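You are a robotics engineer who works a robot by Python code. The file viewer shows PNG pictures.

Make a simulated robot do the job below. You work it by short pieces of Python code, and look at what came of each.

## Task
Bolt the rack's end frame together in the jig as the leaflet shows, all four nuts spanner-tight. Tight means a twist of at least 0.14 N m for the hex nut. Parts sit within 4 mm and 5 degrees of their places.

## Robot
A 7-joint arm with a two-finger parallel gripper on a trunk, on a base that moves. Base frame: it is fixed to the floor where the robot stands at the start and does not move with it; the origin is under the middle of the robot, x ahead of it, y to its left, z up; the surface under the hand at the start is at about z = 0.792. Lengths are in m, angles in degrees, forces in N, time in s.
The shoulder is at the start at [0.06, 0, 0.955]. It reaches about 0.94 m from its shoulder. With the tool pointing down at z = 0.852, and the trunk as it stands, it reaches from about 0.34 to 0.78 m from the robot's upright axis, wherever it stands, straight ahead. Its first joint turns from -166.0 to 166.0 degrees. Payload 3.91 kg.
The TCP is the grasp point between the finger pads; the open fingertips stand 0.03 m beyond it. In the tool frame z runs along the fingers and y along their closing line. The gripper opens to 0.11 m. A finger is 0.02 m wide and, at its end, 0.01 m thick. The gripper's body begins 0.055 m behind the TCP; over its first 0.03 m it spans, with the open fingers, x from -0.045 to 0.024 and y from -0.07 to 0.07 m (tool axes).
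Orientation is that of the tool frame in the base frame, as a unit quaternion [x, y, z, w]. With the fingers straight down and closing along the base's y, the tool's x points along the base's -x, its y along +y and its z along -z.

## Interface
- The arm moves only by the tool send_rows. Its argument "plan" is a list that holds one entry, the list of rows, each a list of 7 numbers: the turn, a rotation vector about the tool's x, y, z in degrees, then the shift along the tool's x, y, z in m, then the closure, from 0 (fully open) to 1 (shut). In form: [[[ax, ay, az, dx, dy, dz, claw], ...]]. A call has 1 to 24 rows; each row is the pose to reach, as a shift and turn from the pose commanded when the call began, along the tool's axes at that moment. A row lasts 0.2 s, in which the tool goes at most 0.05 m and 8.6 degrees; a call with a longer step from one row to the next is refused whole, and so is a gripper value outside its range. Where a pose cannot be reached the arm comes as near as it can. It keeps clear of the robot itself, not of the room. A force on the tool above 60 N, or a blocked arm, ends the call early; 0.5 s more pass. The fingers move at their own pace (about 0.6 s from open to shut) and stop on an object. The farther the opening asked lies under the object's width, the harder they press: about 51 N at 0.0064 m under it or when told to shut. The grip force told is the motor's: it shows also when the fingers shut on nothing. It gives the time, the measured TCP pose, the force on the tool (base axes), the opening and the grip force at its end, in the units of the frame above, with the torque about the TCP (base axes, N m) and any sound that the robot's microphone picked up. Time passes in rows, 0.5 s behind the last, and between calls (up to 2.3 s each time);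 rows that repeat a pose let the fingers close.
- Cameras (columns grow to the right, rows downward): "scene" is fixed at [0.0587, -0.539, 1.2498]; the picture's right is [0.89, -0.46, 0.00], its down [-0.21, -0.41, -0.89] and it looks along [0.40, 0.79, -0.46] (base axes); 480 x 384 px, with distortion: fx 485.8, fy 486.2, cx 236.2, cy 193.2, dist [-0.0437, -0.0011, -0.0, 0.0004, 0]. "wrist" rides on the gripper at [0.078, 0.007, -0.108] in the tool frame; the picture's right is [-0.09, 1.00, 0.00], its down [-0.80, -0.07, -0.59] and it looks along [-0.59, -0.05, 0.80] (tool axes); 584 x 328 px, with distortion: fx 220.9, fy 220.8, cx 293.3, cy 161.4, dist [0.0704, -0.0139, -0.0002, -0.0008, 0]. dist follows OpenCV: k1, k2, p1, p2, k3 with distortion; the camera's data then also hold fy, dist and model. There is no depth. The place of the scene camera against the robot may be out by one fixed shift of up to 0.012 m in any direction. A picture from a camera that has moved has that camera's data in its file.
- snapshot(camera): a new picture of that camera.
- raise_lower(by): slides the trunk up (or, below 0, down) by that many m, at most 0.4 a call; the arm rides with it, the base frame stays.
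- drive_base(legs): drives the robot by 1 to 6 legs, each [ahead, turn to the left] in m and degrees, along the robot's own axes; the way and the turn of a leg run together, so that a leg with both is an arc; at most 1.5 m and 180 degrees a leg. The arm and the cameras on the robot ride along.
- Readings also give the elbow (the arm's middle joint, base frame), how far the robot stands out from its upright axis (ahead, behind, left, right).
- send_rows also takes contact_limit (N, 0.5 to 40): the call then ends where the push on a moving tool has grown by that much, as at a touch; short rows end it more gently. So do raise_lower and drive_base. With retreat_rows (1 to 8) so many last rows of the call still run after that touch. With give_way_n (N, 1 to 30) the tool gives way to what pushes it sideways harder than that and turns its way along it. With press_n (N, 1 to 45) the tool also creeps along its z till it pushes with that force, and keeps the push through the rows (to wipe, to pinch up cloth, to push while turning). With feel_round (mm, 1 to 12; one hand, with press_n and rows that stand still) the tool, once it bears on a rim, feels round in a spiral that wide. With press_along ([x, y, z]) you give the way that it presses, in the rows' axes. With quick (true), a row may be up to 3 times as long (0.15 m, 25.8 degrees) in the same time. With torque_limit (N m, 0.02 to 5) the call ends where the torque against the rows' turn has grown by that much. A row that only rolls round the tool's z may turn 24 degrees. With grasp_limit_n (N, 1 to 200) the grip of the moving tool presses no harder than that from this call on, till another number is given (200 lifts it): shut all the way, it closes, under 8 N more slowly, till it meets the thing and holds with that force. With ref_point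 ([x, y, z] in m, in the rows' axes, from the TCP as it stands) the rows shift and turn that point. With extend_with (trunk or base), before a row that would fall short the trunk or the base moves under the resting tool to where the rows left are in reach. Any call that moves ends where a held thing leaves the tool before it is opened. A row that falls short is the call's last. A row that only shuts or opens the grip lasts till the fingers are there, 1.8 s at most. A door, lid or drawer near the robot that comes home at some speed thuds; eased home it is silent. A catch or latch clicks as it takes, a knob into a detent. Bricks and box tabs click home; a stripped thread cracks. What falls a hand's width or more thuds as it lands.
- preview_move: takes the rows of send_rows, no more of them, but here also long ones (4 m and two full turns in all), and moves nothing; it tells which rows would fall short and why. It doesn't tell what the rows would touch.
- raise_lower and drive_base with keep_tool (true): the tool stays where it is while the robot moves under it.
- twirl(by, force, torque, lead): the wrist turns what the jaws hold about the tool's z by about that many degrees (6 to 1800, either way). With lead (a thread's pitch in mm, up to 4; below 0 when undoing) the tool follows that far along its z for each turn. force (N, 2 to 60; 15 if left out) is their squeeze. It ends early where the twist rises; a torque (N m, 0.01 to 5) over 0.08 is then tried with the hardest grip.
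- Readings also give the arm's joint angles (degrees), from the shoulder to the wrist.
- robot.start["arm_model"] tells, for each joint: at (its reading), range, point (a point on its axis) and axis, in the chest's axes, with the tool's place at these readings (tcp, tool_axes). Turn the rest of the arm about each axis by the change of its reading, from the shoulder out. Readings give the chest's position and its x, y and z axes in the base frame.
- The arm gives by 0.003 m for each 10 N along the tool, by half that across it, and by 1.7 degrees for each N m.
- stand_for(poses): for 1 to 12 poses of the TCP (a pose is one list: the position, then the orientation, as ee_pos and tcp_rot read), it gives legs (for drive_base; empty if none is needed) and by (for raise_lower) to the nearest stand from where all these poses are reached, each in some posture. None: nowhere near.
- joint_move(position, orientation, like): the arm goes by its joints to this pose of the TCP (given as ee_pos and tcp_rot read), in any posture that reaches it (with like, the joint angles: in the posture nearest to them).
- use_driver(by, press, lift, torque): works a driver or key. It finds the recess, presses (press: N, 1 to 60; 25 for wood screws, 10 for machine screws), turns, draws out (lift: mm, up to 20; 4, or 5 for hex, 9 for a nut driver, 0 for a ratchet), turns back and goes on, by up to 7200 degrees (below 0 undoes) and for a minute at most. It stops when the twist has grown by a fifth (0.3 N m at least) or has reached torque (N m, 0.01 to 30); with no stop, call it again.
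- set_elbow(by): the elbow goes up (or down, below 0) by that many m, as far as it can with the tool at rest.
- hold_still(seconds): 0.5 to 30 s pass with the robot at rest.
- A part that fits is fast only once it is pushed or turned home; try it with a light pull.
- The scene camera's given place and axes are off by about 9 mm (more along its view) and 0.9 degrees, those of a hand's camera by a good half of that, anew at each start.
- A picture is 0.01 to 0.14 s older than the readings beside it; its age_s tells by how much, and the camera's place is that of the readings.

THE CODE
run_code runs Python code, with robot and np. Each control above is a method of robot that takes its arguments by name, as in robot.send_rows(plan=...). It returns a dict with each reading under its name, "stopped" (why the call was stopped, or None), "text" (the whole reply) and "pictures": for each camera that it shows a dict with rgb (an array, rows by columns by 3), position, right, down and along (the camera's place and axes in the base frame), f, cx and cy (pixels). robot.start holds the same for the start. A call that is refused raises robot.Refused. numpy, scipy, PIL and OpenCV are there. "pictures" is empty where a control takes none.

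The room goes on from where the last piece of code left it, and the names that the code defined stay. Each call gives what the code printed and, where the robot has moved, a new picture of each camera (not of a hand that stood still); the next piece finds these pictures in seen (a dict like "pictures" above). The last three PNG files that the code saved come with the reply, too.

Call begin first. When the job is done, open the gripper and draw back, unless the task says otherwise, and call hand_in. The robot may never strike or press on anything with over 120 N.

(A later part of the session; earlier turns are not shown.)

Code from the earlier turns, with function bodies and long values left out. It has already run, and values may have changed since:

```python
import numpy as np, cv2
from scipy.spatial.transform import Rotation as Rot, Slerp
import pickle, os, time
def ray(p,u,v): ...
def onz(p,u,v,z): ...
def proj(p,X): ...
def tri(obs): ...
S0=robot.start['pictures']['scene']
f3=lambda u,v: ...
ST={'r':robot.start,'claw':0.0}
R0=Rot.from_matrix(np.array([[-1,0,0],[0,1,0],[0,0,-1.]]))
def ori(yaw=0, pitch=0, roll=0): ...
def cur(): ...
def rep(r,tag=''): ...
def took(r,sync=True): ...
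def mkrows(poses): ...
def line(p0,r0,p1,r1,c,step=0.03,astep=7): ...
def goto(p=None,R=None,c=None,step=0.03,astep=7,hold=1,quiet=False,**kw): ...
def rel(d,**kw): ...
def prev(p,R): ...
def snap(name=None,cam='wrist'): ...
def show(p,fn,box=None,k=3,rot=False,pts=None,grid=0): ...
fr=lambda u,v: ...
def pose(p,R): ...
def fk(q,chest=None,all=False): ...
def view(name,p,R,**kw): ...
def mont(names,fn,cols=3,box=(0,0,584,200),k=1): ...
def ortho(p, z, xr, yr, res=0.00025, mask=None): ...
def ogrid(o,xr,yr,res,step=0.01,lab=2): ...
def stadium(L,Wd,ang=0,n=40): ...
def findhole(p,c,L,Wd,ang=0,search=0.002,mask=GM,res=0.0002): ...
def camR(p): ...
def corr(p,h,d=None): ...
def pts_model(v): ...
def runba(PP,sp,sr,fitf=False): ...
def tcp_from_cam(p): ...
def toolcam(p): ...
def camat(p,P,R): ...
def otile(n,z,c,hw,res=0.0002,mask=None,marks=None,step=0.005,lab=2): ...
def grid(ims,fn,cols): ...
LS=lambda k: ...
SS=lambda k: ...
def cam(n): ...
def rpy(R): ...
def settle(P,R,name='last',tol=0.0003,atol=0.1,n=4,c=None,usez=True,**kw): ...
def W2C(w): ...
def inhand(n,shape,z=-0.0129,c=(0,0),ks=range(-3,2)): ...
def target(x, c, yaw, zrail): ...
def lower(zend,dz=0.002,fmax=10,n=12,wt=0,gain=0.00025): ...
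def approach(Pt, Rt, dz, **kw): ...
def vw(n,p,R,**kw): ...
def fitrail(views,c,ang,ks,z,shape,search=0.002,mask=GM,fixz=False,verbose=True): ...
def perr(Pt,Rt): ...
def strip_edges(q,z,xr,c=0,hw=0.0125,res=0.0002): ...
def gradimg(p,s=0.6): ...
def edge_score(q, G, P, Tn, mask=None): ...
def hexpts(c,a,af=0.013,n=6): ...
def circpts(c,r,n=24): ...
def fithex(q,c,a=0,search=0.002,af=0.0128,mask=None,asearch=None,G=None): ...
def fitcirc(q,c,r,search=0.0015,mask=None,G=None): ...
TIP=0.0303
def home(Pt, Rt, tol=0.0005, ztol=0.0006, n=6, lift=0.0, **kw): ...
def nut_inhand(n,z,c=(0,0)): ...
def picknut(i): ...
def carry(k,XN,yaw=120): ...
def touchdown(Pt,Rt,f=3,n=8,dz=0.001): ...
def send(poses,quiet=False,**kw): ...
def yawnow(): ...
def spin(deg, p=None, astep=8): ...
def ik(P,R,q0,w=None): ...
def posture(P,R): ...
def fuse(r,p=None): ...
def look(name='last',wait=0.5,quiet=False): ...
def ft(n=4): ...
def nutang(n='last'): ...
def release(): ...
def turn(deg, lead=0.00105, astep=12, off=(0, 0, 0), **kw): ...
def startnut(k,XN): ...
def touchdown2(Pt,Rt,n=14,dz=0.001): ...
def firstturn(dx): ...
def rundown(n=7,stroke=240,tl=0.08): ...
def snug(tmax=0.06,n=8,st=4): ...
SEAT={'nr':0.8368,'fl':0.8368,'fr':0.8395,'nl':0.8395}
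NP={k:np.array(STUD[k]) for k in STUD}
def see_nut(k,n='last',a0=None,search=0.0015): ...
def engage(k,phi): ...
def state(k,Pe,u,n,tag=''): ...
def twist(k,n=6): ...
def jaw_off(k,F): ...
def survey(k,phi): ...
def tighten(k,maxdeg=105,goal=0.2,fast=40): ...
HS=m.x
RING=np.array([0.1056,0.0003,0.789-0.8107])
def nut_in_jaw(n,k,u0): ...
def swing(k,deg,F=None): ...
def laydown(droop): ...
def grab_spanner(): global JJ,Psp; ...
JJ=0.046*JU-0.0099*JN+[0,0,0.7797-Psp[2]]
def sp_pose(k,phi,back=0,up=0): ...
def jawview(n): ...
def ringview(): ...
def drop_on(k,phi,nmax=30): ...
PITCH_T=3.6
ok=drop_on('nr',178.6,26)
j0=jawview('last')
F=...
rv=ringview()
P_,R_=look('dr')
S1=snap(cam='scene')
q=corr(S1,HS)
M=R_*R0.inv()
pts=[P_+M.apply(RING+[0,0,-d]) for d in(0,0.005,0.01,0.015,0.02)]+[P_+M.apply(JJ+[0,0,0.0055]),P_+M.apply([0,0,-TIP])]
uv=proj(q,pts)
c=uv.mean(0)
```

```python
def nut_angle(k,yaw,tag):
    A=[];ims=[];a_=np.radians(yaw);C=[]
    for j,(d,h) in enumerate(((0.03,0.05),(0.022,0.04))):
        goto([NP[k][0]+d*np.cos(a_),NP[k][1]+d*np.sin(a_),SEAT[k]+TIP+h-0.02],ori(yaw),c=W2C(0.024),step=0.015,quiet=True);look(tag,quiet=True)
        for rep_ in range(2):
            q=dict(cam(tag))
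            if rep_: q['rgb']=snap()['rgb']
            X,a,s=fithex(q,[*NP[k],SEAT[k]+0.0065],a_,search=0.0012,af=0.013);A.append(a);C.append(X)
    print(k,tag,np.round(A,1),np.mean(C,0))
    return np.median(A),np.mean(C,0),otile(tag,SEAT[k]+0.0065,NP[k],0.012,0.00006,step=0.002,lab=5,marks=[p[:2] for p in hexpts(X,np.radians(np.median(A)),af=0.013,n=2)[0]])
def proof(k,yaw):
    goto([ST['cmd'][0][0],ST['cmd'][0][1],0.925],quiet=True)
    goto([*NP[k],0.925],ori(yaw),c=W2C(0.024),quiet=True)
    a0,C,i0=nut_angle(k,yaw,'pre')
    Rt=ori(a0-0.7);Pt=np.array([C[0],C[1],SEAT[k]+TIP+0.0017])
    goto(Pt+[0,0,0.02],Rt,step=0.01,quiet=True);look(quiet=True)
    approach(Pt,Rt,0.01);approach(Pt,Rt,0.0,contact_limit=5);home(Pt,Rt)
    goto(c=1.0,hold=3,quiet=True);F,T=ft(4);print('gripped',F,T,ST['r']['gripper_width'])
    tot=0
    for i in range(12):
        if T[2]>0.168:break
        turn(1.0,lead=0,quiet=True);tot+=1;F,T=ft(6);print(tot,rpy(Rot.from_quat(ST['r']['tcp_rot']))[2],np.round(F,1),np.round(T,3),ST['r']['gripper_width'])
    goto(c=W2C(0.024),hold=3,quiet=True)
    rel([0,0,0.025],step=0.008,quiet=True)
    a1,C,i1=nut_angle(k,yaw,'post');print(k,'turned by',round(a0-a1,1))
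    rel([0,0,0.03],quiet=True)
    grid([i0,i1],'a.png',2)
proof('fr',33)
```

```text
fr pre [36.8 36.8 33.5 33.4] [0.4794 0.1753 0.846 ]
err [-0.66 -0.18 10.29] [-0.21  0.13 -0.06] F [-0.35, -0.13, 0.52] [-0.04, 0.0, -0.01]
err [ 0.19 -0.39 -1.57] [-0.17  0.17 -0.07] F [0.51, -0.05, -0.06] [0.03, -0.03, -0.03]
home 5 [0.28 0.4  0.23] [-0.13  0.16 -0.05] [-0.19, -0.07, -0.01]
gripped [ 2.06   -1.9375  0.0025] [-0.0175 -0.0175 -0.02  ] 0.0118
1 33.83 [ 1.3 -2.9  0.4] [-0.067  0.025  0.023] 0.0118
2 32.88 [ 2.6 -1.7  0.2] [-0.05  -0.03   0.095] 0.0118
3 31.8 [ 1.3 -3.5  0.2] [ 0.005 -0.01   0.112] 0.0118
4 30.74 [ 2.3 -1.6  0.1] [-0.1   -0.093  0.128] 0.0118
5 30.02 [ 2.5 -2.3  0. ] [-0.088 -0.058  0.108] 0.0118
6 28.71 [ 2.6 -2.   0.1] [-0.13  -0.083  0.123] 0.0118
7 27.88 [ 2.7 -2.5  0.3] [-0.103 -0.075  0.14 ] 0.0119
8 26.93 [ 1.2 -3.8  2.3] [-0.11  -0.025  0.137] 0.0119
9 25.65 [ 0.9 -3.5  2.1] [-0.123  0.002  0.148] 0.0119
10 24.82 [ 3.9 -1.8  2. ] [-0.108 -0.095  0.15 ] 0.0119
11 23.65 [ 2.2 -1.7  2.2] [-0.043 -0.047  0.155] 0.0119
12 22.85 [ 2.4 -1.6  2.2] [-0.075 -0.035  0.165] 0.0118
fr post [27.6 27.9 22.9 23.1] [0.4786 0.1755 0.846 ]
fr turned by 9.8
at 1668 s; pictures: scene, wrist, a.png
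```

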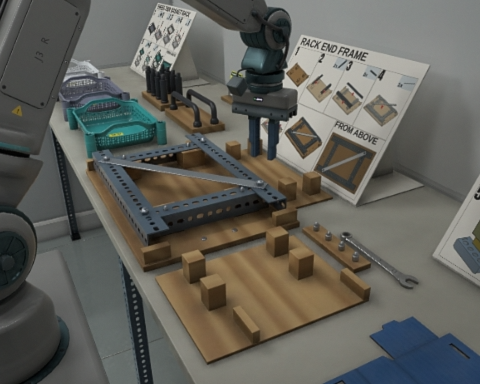

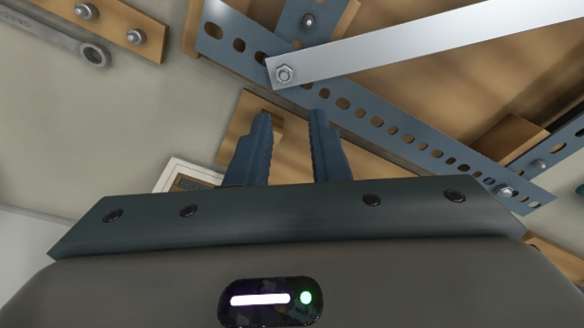

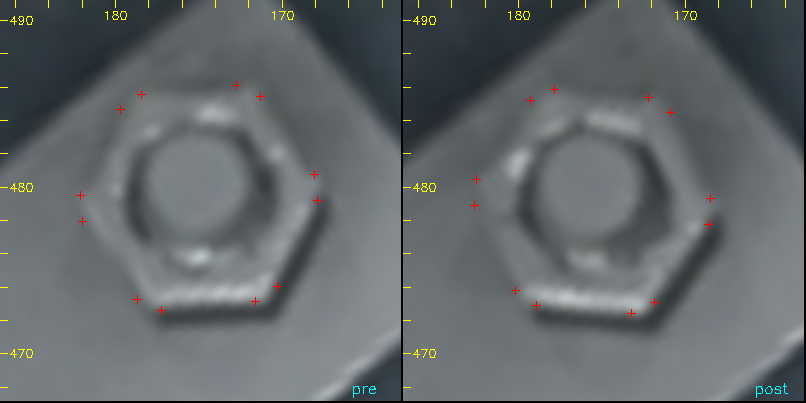

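```python
def gripnut(k,yaw,a_hint=None):
    goto([ST['cmd'][0][0],ST['cmd'][0][1],0.925],quiet=True)
    goto([*NP[k],0.925],ori(yaw),c=W2C(0.024),quiet=True)
    a0,C,i0=nut_angle(k,yaw,'pre')
    if a_hint is not None:a0=a_hint
    Rt=ori(a0-1.0);Pt=np.array([C[0],C[1],SEAT[k]+TIP+0.0017])
    goto(Pt+[0,0,0.02],Rt,step=0.01,quiet=True);look(quiet=True)
    approach(Pt,Rt,0.01);approach(Pt,Rt,0.0,contact_limit=5);home(Pt,Rt)
    goto(c=1.0,hold=3,quiet=True);F,T=ft(4);print('gripped',F,T,ST['r']['gripper_width'])
    return a0,i0
def series(n=16):
    T=[]
    for i in range(n):
        r=robot.hold_still(seconds=0.5);T.append(r['ft_torque'][2])
    ST['r']=r;T=np.array(T);return np.round(T.reshape(-1,4).mean(1),3),r['mean force']
a0,i0=gripnut('fr',24,24.0)
for st in(1,1,1,1):
    r=turn(st,lead=0,quiet=True);print(rpy(Rot.from_quat(r['tcp_rot']))[2],r['ft_torque'][2],series(16),ST['r']['gripper_width'])
```

```text
fr pre [26.1 25.5 23.6 23.6] [0.479 0.175 0.846]
err [ 0.68 -0.01  8.43] [0.14 0.11 0.07] F [-0.09, -0.26, -0.23] [-0.04, -0.02, -0.04]
err [-1.67  1.55  0.1 ] [0.14 0.14 0.1 ] F [0.39, 0.04, -0.07] [0.02, 0.0, 0.01]
home 4 [0.09 0.02 0.52] [0.1  0.13 0.04] [-0.1, -0.12, -0.11]
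gripped [-0.13   -0.775   0.3225] [-0.02  -0.01   0.065] 0.0116
22.6 0.3 (array([0.132, 0.103, 0.115, 0.095]), [-0.26, -0.29, -0.11]) 0.0116
21.79 0.37 (array([0.137, 0.11 , 0.122, 0.115]), [-0.24, -0.61, 2.74]) 0.0116
20.73 0.33 (array([0.12 , 0.098, 0.1  , 0.078]), [0.3, -0.31, 2.75]) 0.0116
19.58 0.34 (array([0.122, 0.09 , 0.082, 0.082]), [-0.32, -0.88, 2.57]) 0.0116
at 1718 s; pictures: scene, wrist
```

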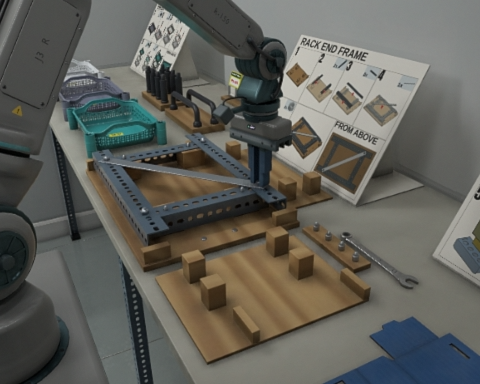

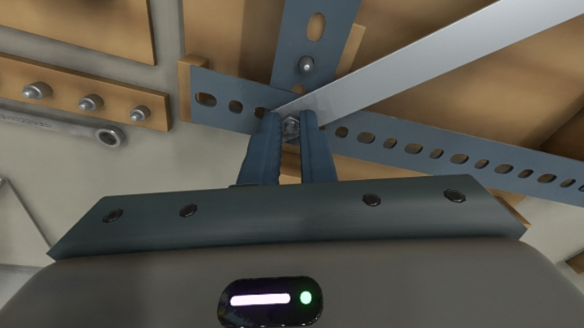

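```python
print(ST['r']['text'])
def letgo():
    goto(c=W2C(0.024),hold=3,quiet=True);rel([0,0,0.05],step=0.01,quiet=True)
letgo()
RES={}
def check(k,yaw):
    a0,i0=gripnut(k,yaw,yaw)
    vals=[]
    for i in range(4):
        r=turn(1,lead=0,quiet=True);vals.append(r['ft_torque'][2]);print('nudge',rpy(Rot.from_quat(r['tcp_rot']))[2],r['ft_torque'],r['ft_force'],r['gripper_width'])
        if len(vals)>=2 and min(vals[-2:])>0.18:break
    RES[k]=vals
    goto(c=W2C(0.024),hold=3,quiet=True);rel([0,0,0.025],step=0.008,quiet=True)
    a1,C,i1=nut_angle(k,yaw,'post');rel([0,0,0.03],quiet=True)
check('fl',26.5)
```

```text
time_s: 1718.4
ee_pos: [0.4781, 0.1763, 0.8722]
tcp_rot: [-0.167, 0.986, -0.001, 0.0]
ft_force: [-0.7, -0.8, 2.2]
mean force: [-0.32, -0.88, 2.57]
ft_torque: [-0.02, 0.01, 0.09]
gripper_width: 0.0116
grip_force: 51.0
joint angles: [-32.9, 29.3, -17.0, 100.1, 10.3, 52.1, -7.6]
elbow: [0.1887, 0.1101, 1.2617]
trunk travel left (down, up): [-0.393, 0.217]
robot x, y, heading: [-0.0619, -0.0025, -0.2]
stands out: [0.592, 0.25, 0.258, 0.258]
chest position: [-0.0617, -0.0001, 0.9487]
chest axes: [[1.0, -0.0002, 0.0001], [0.0002, 1.0, 0.0], [-0.0001, 0.0, 1.0]]
fl pre [26.  26.1 24.7 24.7] [0.4787 0.4418 0.8433]
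err [-0.09  1.76  9.71] [-0.19  0.15  0.07] F [0.01, 0.12, -0.09] [-0.02, -0.02, 0.01]
err [-0.06  0.12 -1.57] [-0.18  0.17  0.09] F [0.2, -0.09, -0.09] [-0.02, 0.0, -0.02]
home 2 [-0.06  0.1  -0.02] [-0.21  0.15  0.1 ] [-0.11, 0.2, 0.18]
gripped [ 1.215  -1.8675  0.0175] [-0.135  -0.055   0.0275] 0.0122
nudge 25.07 [-0.06, -0.05, 0.25] [2.5, -1.1, -0.6] 0.0123
nudge 24.35 [-0.06, -0.08, 0.32] [1.7, -1.8, -0.5] 0.0123
fl post [25.3 25.3 27.8 27.8] [0.4789 0.4417 0.8433]
at 1743 s; pictures: scene, wrist
```

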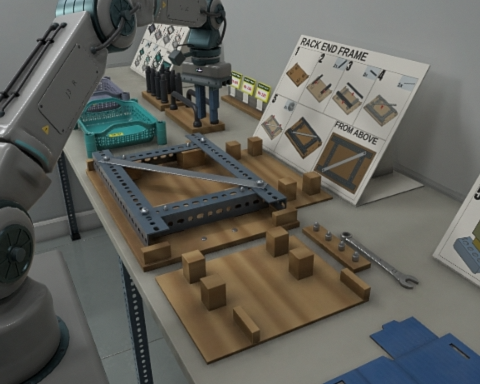

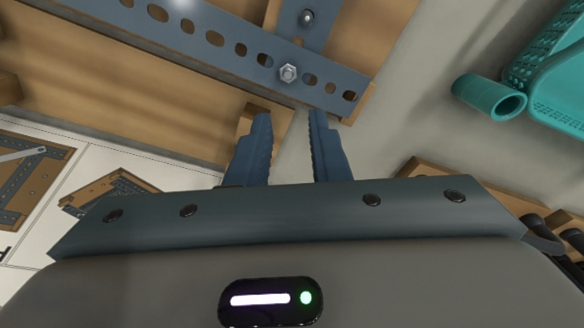

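```python
check('nl',20.5)
check('nr',37.0)
print(RES)
```

```text
nl pre [22.5 22.5 21.2 21.2] [0.2507 0.4419 0.846 ]
err [-0.83  0.02  9.94] [-0.1   0.04 -0.  ] F [0.17, 0.11, 0.38] [0.02, 0.01, 0.0]
err [-0.79  0.09 -1.69] [-0.15  0.06  0.03] F [0.27, -0.03, 0.08] [0.01, -0.03, -0.05]
home 1 [-0.32  0.01  0.53] [-0.12  0.04  0.08] [0.1, 0.19, 0.28]
gripped [ 0.415  -2.5175  0.3325] [-0.085   0.0125  0.055 ] 0.012
nudge 19.34 [-0.04, -0.01, 0.34] [-1.1, -4.1, 0.0] 0.012
nudge 18.42 [-0.1, -0.05, 0.39] [1.0, -1.6, 0.0] 0.012
nl post [21.3 21.3 21.1 21.4] [0.2508 0.4412 0.846 ]
nr pre [36.9 37.  40.2 40.2] [0.2509 0.1756 0.8433]
err [-0.63  1.15 11.04] [ 0.09  0.22 -0.09] F [-0.1, 0.03, 0.28] [0.0, -0.02, -0.02]
err [-0.87  0.53 -2.27] [-0.21 -0.23 -0.06] F [-0.08, -0.15, -0.13] [-0.02, 0.01, -0.02]
home 5 [0.09 1.37 0.03] [-0.21 -0.3  -0.1 ] [0.28, 0.05, -0.13]
gripped [ 1.455 -3.04   0.155] [ 0.0175 -0.0275  0.13  ] 0.0122
nudge 35.86 [-0.01, -0.04, 0.36] [3.2, -2.4, 1.7] 0.0122
nudge 34.91 [-0.06, -0.08, 0.37] [2.8, -2.0, 2.8] 0.0123
nr post [38.7 38.7 36.5 34.7] [0.2511 0.1764 0.8433]
{'fl': [0.25, 0.32], 'nl': [0.34, 0.39], 'nr': [0.36, 0.37]}
at 1790 s; pictures: scene, wrist
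```

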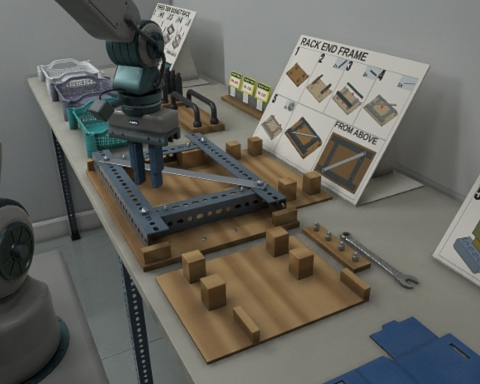

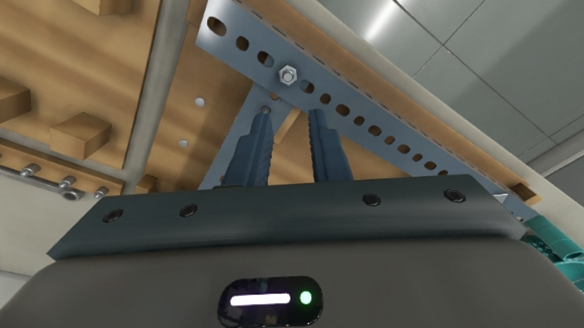

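```python
goto([0.30,0.25,0.96],ori(0),c=0,quiet=True)
vw('z1',[0.29,0.3085,1.0],ori(0))
vw('z2',[0.50,0.3085,1.0],ori(0))
print('near long',end=' ');fitrail([cam('z1')],(0.2515,0.3083),np.pi/2,[k for k in range(-10,11) if k not in(-7,7,6,8)],0.8368,LS)
print('far long',end=' ');fitrail([cam('z2')],(0.4793,0.3083),np.pi/2,[k for k in range(-10,11) if k not in(-7,7,-6,-8)],0.8368,LS)
print('right short',end=' ');fitrail([cam('z1'),cam('z2')],(0.3655,0.1752),0,[-3,-2,-1,0,1,2,3],0.8345,SS)
print('left short',end=' ');fitrail([cam('z1'),cam('z2')],(0.3655,0.4414),0,[-3,-2,-1,0,1,2,3],0.8345,SS)
vw('z3',[0.30,0.3085,1.14],ori(0))
grid([otile('z3',0.838,(0.365,0.308),(0.165,0.235),0.0004,step=0.01,lab=5)],'a.png',1)
goto([0.30,0.2345,1.12],ori(0))
S9=snap(cam='scene')
grid([show(S0,'t.png',k=2),show(S9,'t.png',k=2)],'b.png',2);os.remove('t.png')
show(S9,'c.png',box=(75,115,305,285),k=6)
```

```text
near long n 17 c [0.2515 0.3086] ang 89.93 z 0.8374 rms 0.08
far long n 17 c [0.4778 0.308 ] ang 90.04 z 0.8377 rms 0.08
right short n 2 c [0.3658 0.1742] ang 0.26 z 0.8317 rms 0.0
left short n 2 c [0.3656 0.4423] ang -0.72 z 0.833 rms 0.0
 t 1800.1 p [0.3004, 0.2363, 1.118] rpy [-0.1  0.3 -0. ] F [-0.8, 0.2, -0.1] T [0.02, 0.0, -0.01] w 0.1098 g 0.0 stop None
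   > joints allow a turn about the tool's z of: [130.0, -210.0]
at 1800 s; pictures: scene, wrist, a.png, b.png, c.png
```

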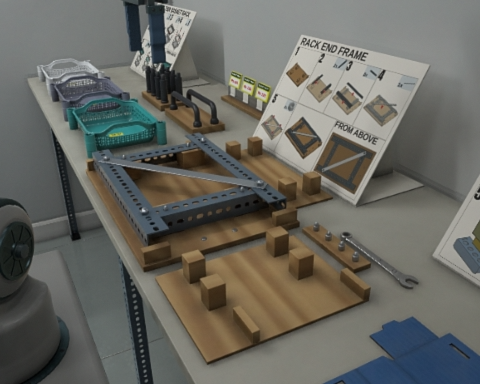

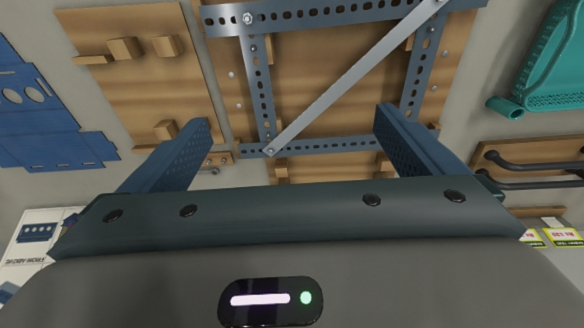

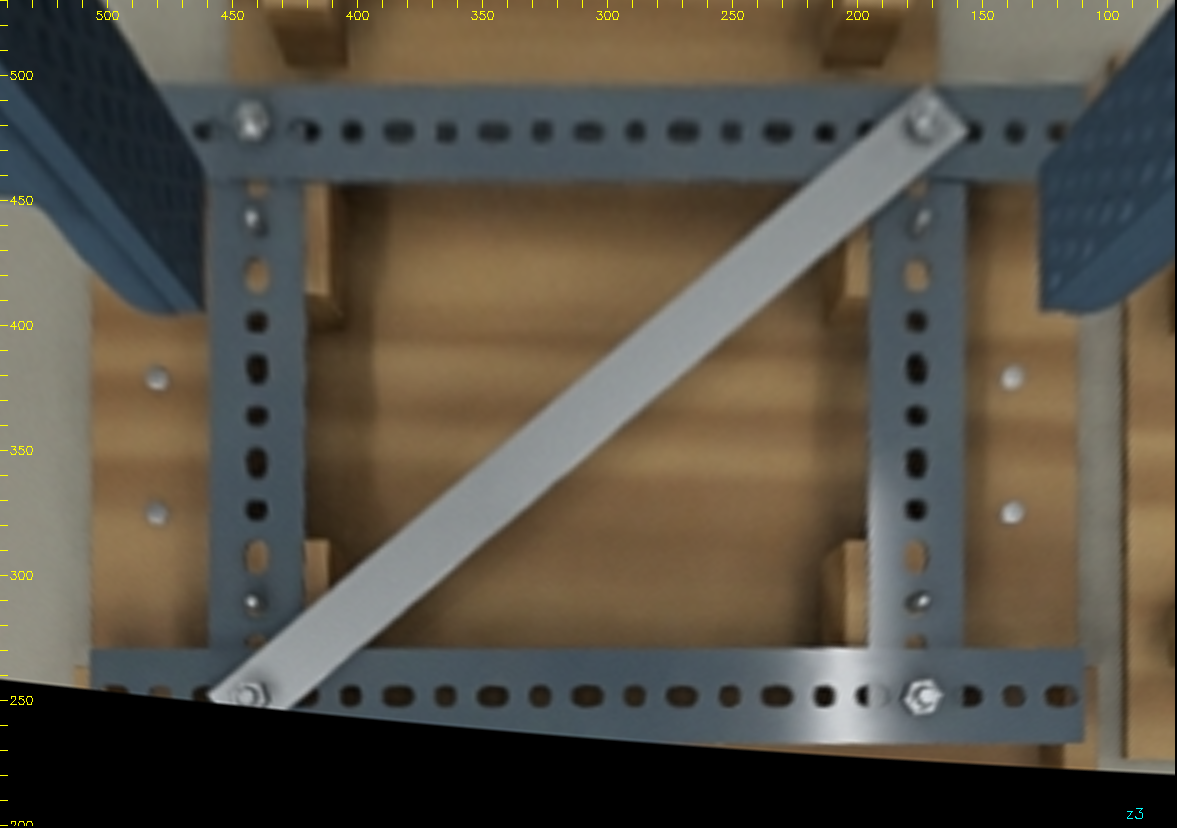

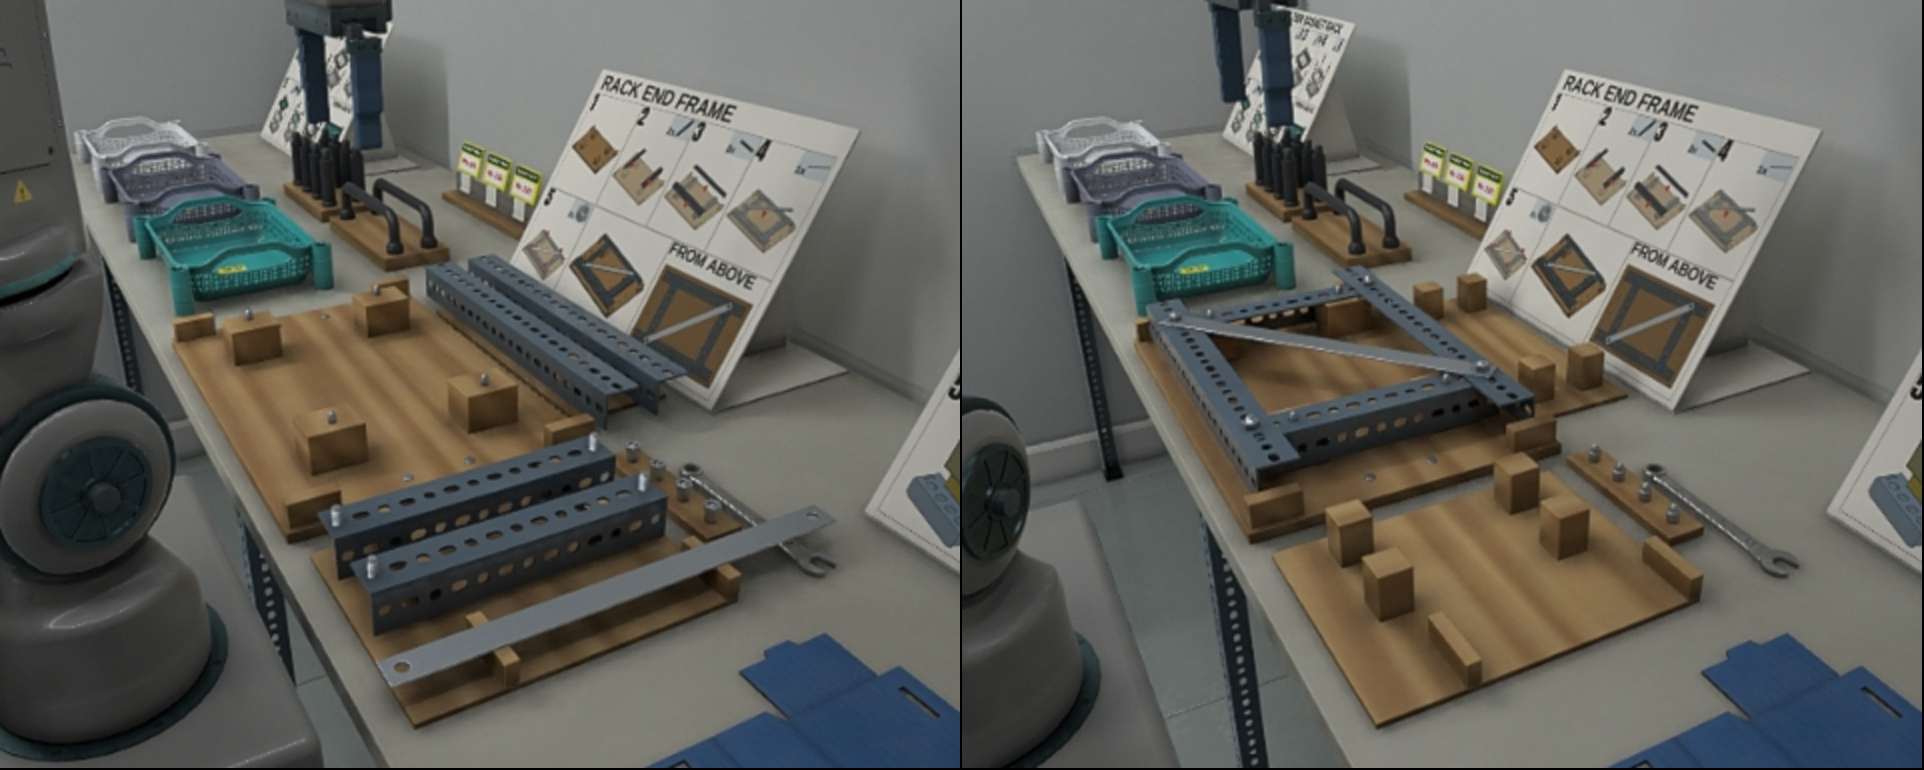

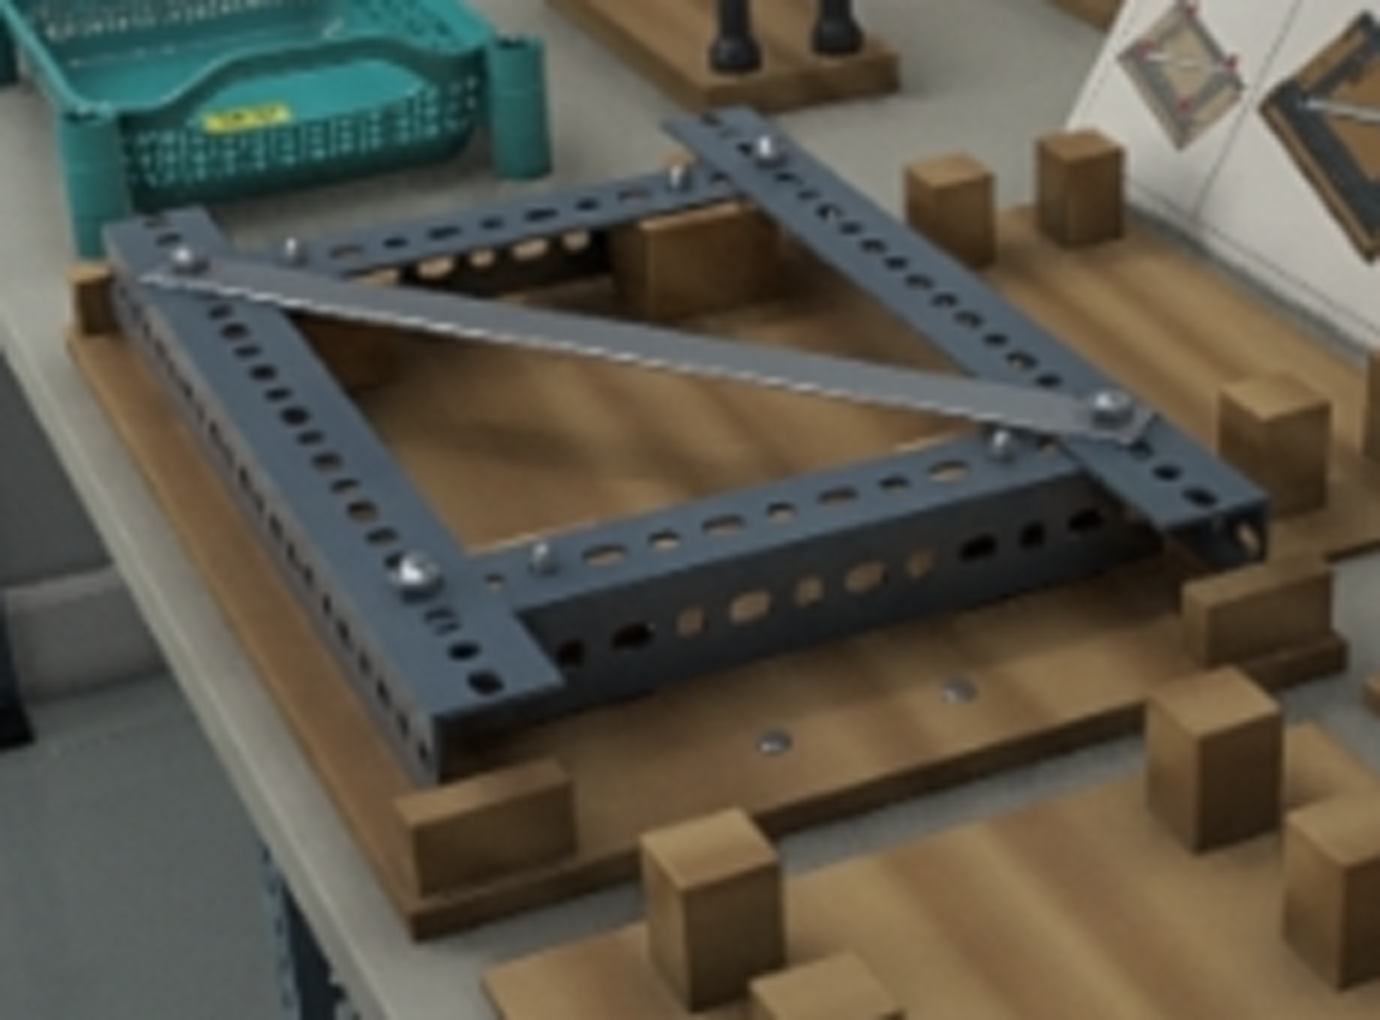

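Request:
hand_in()

```text
Handed in.
```

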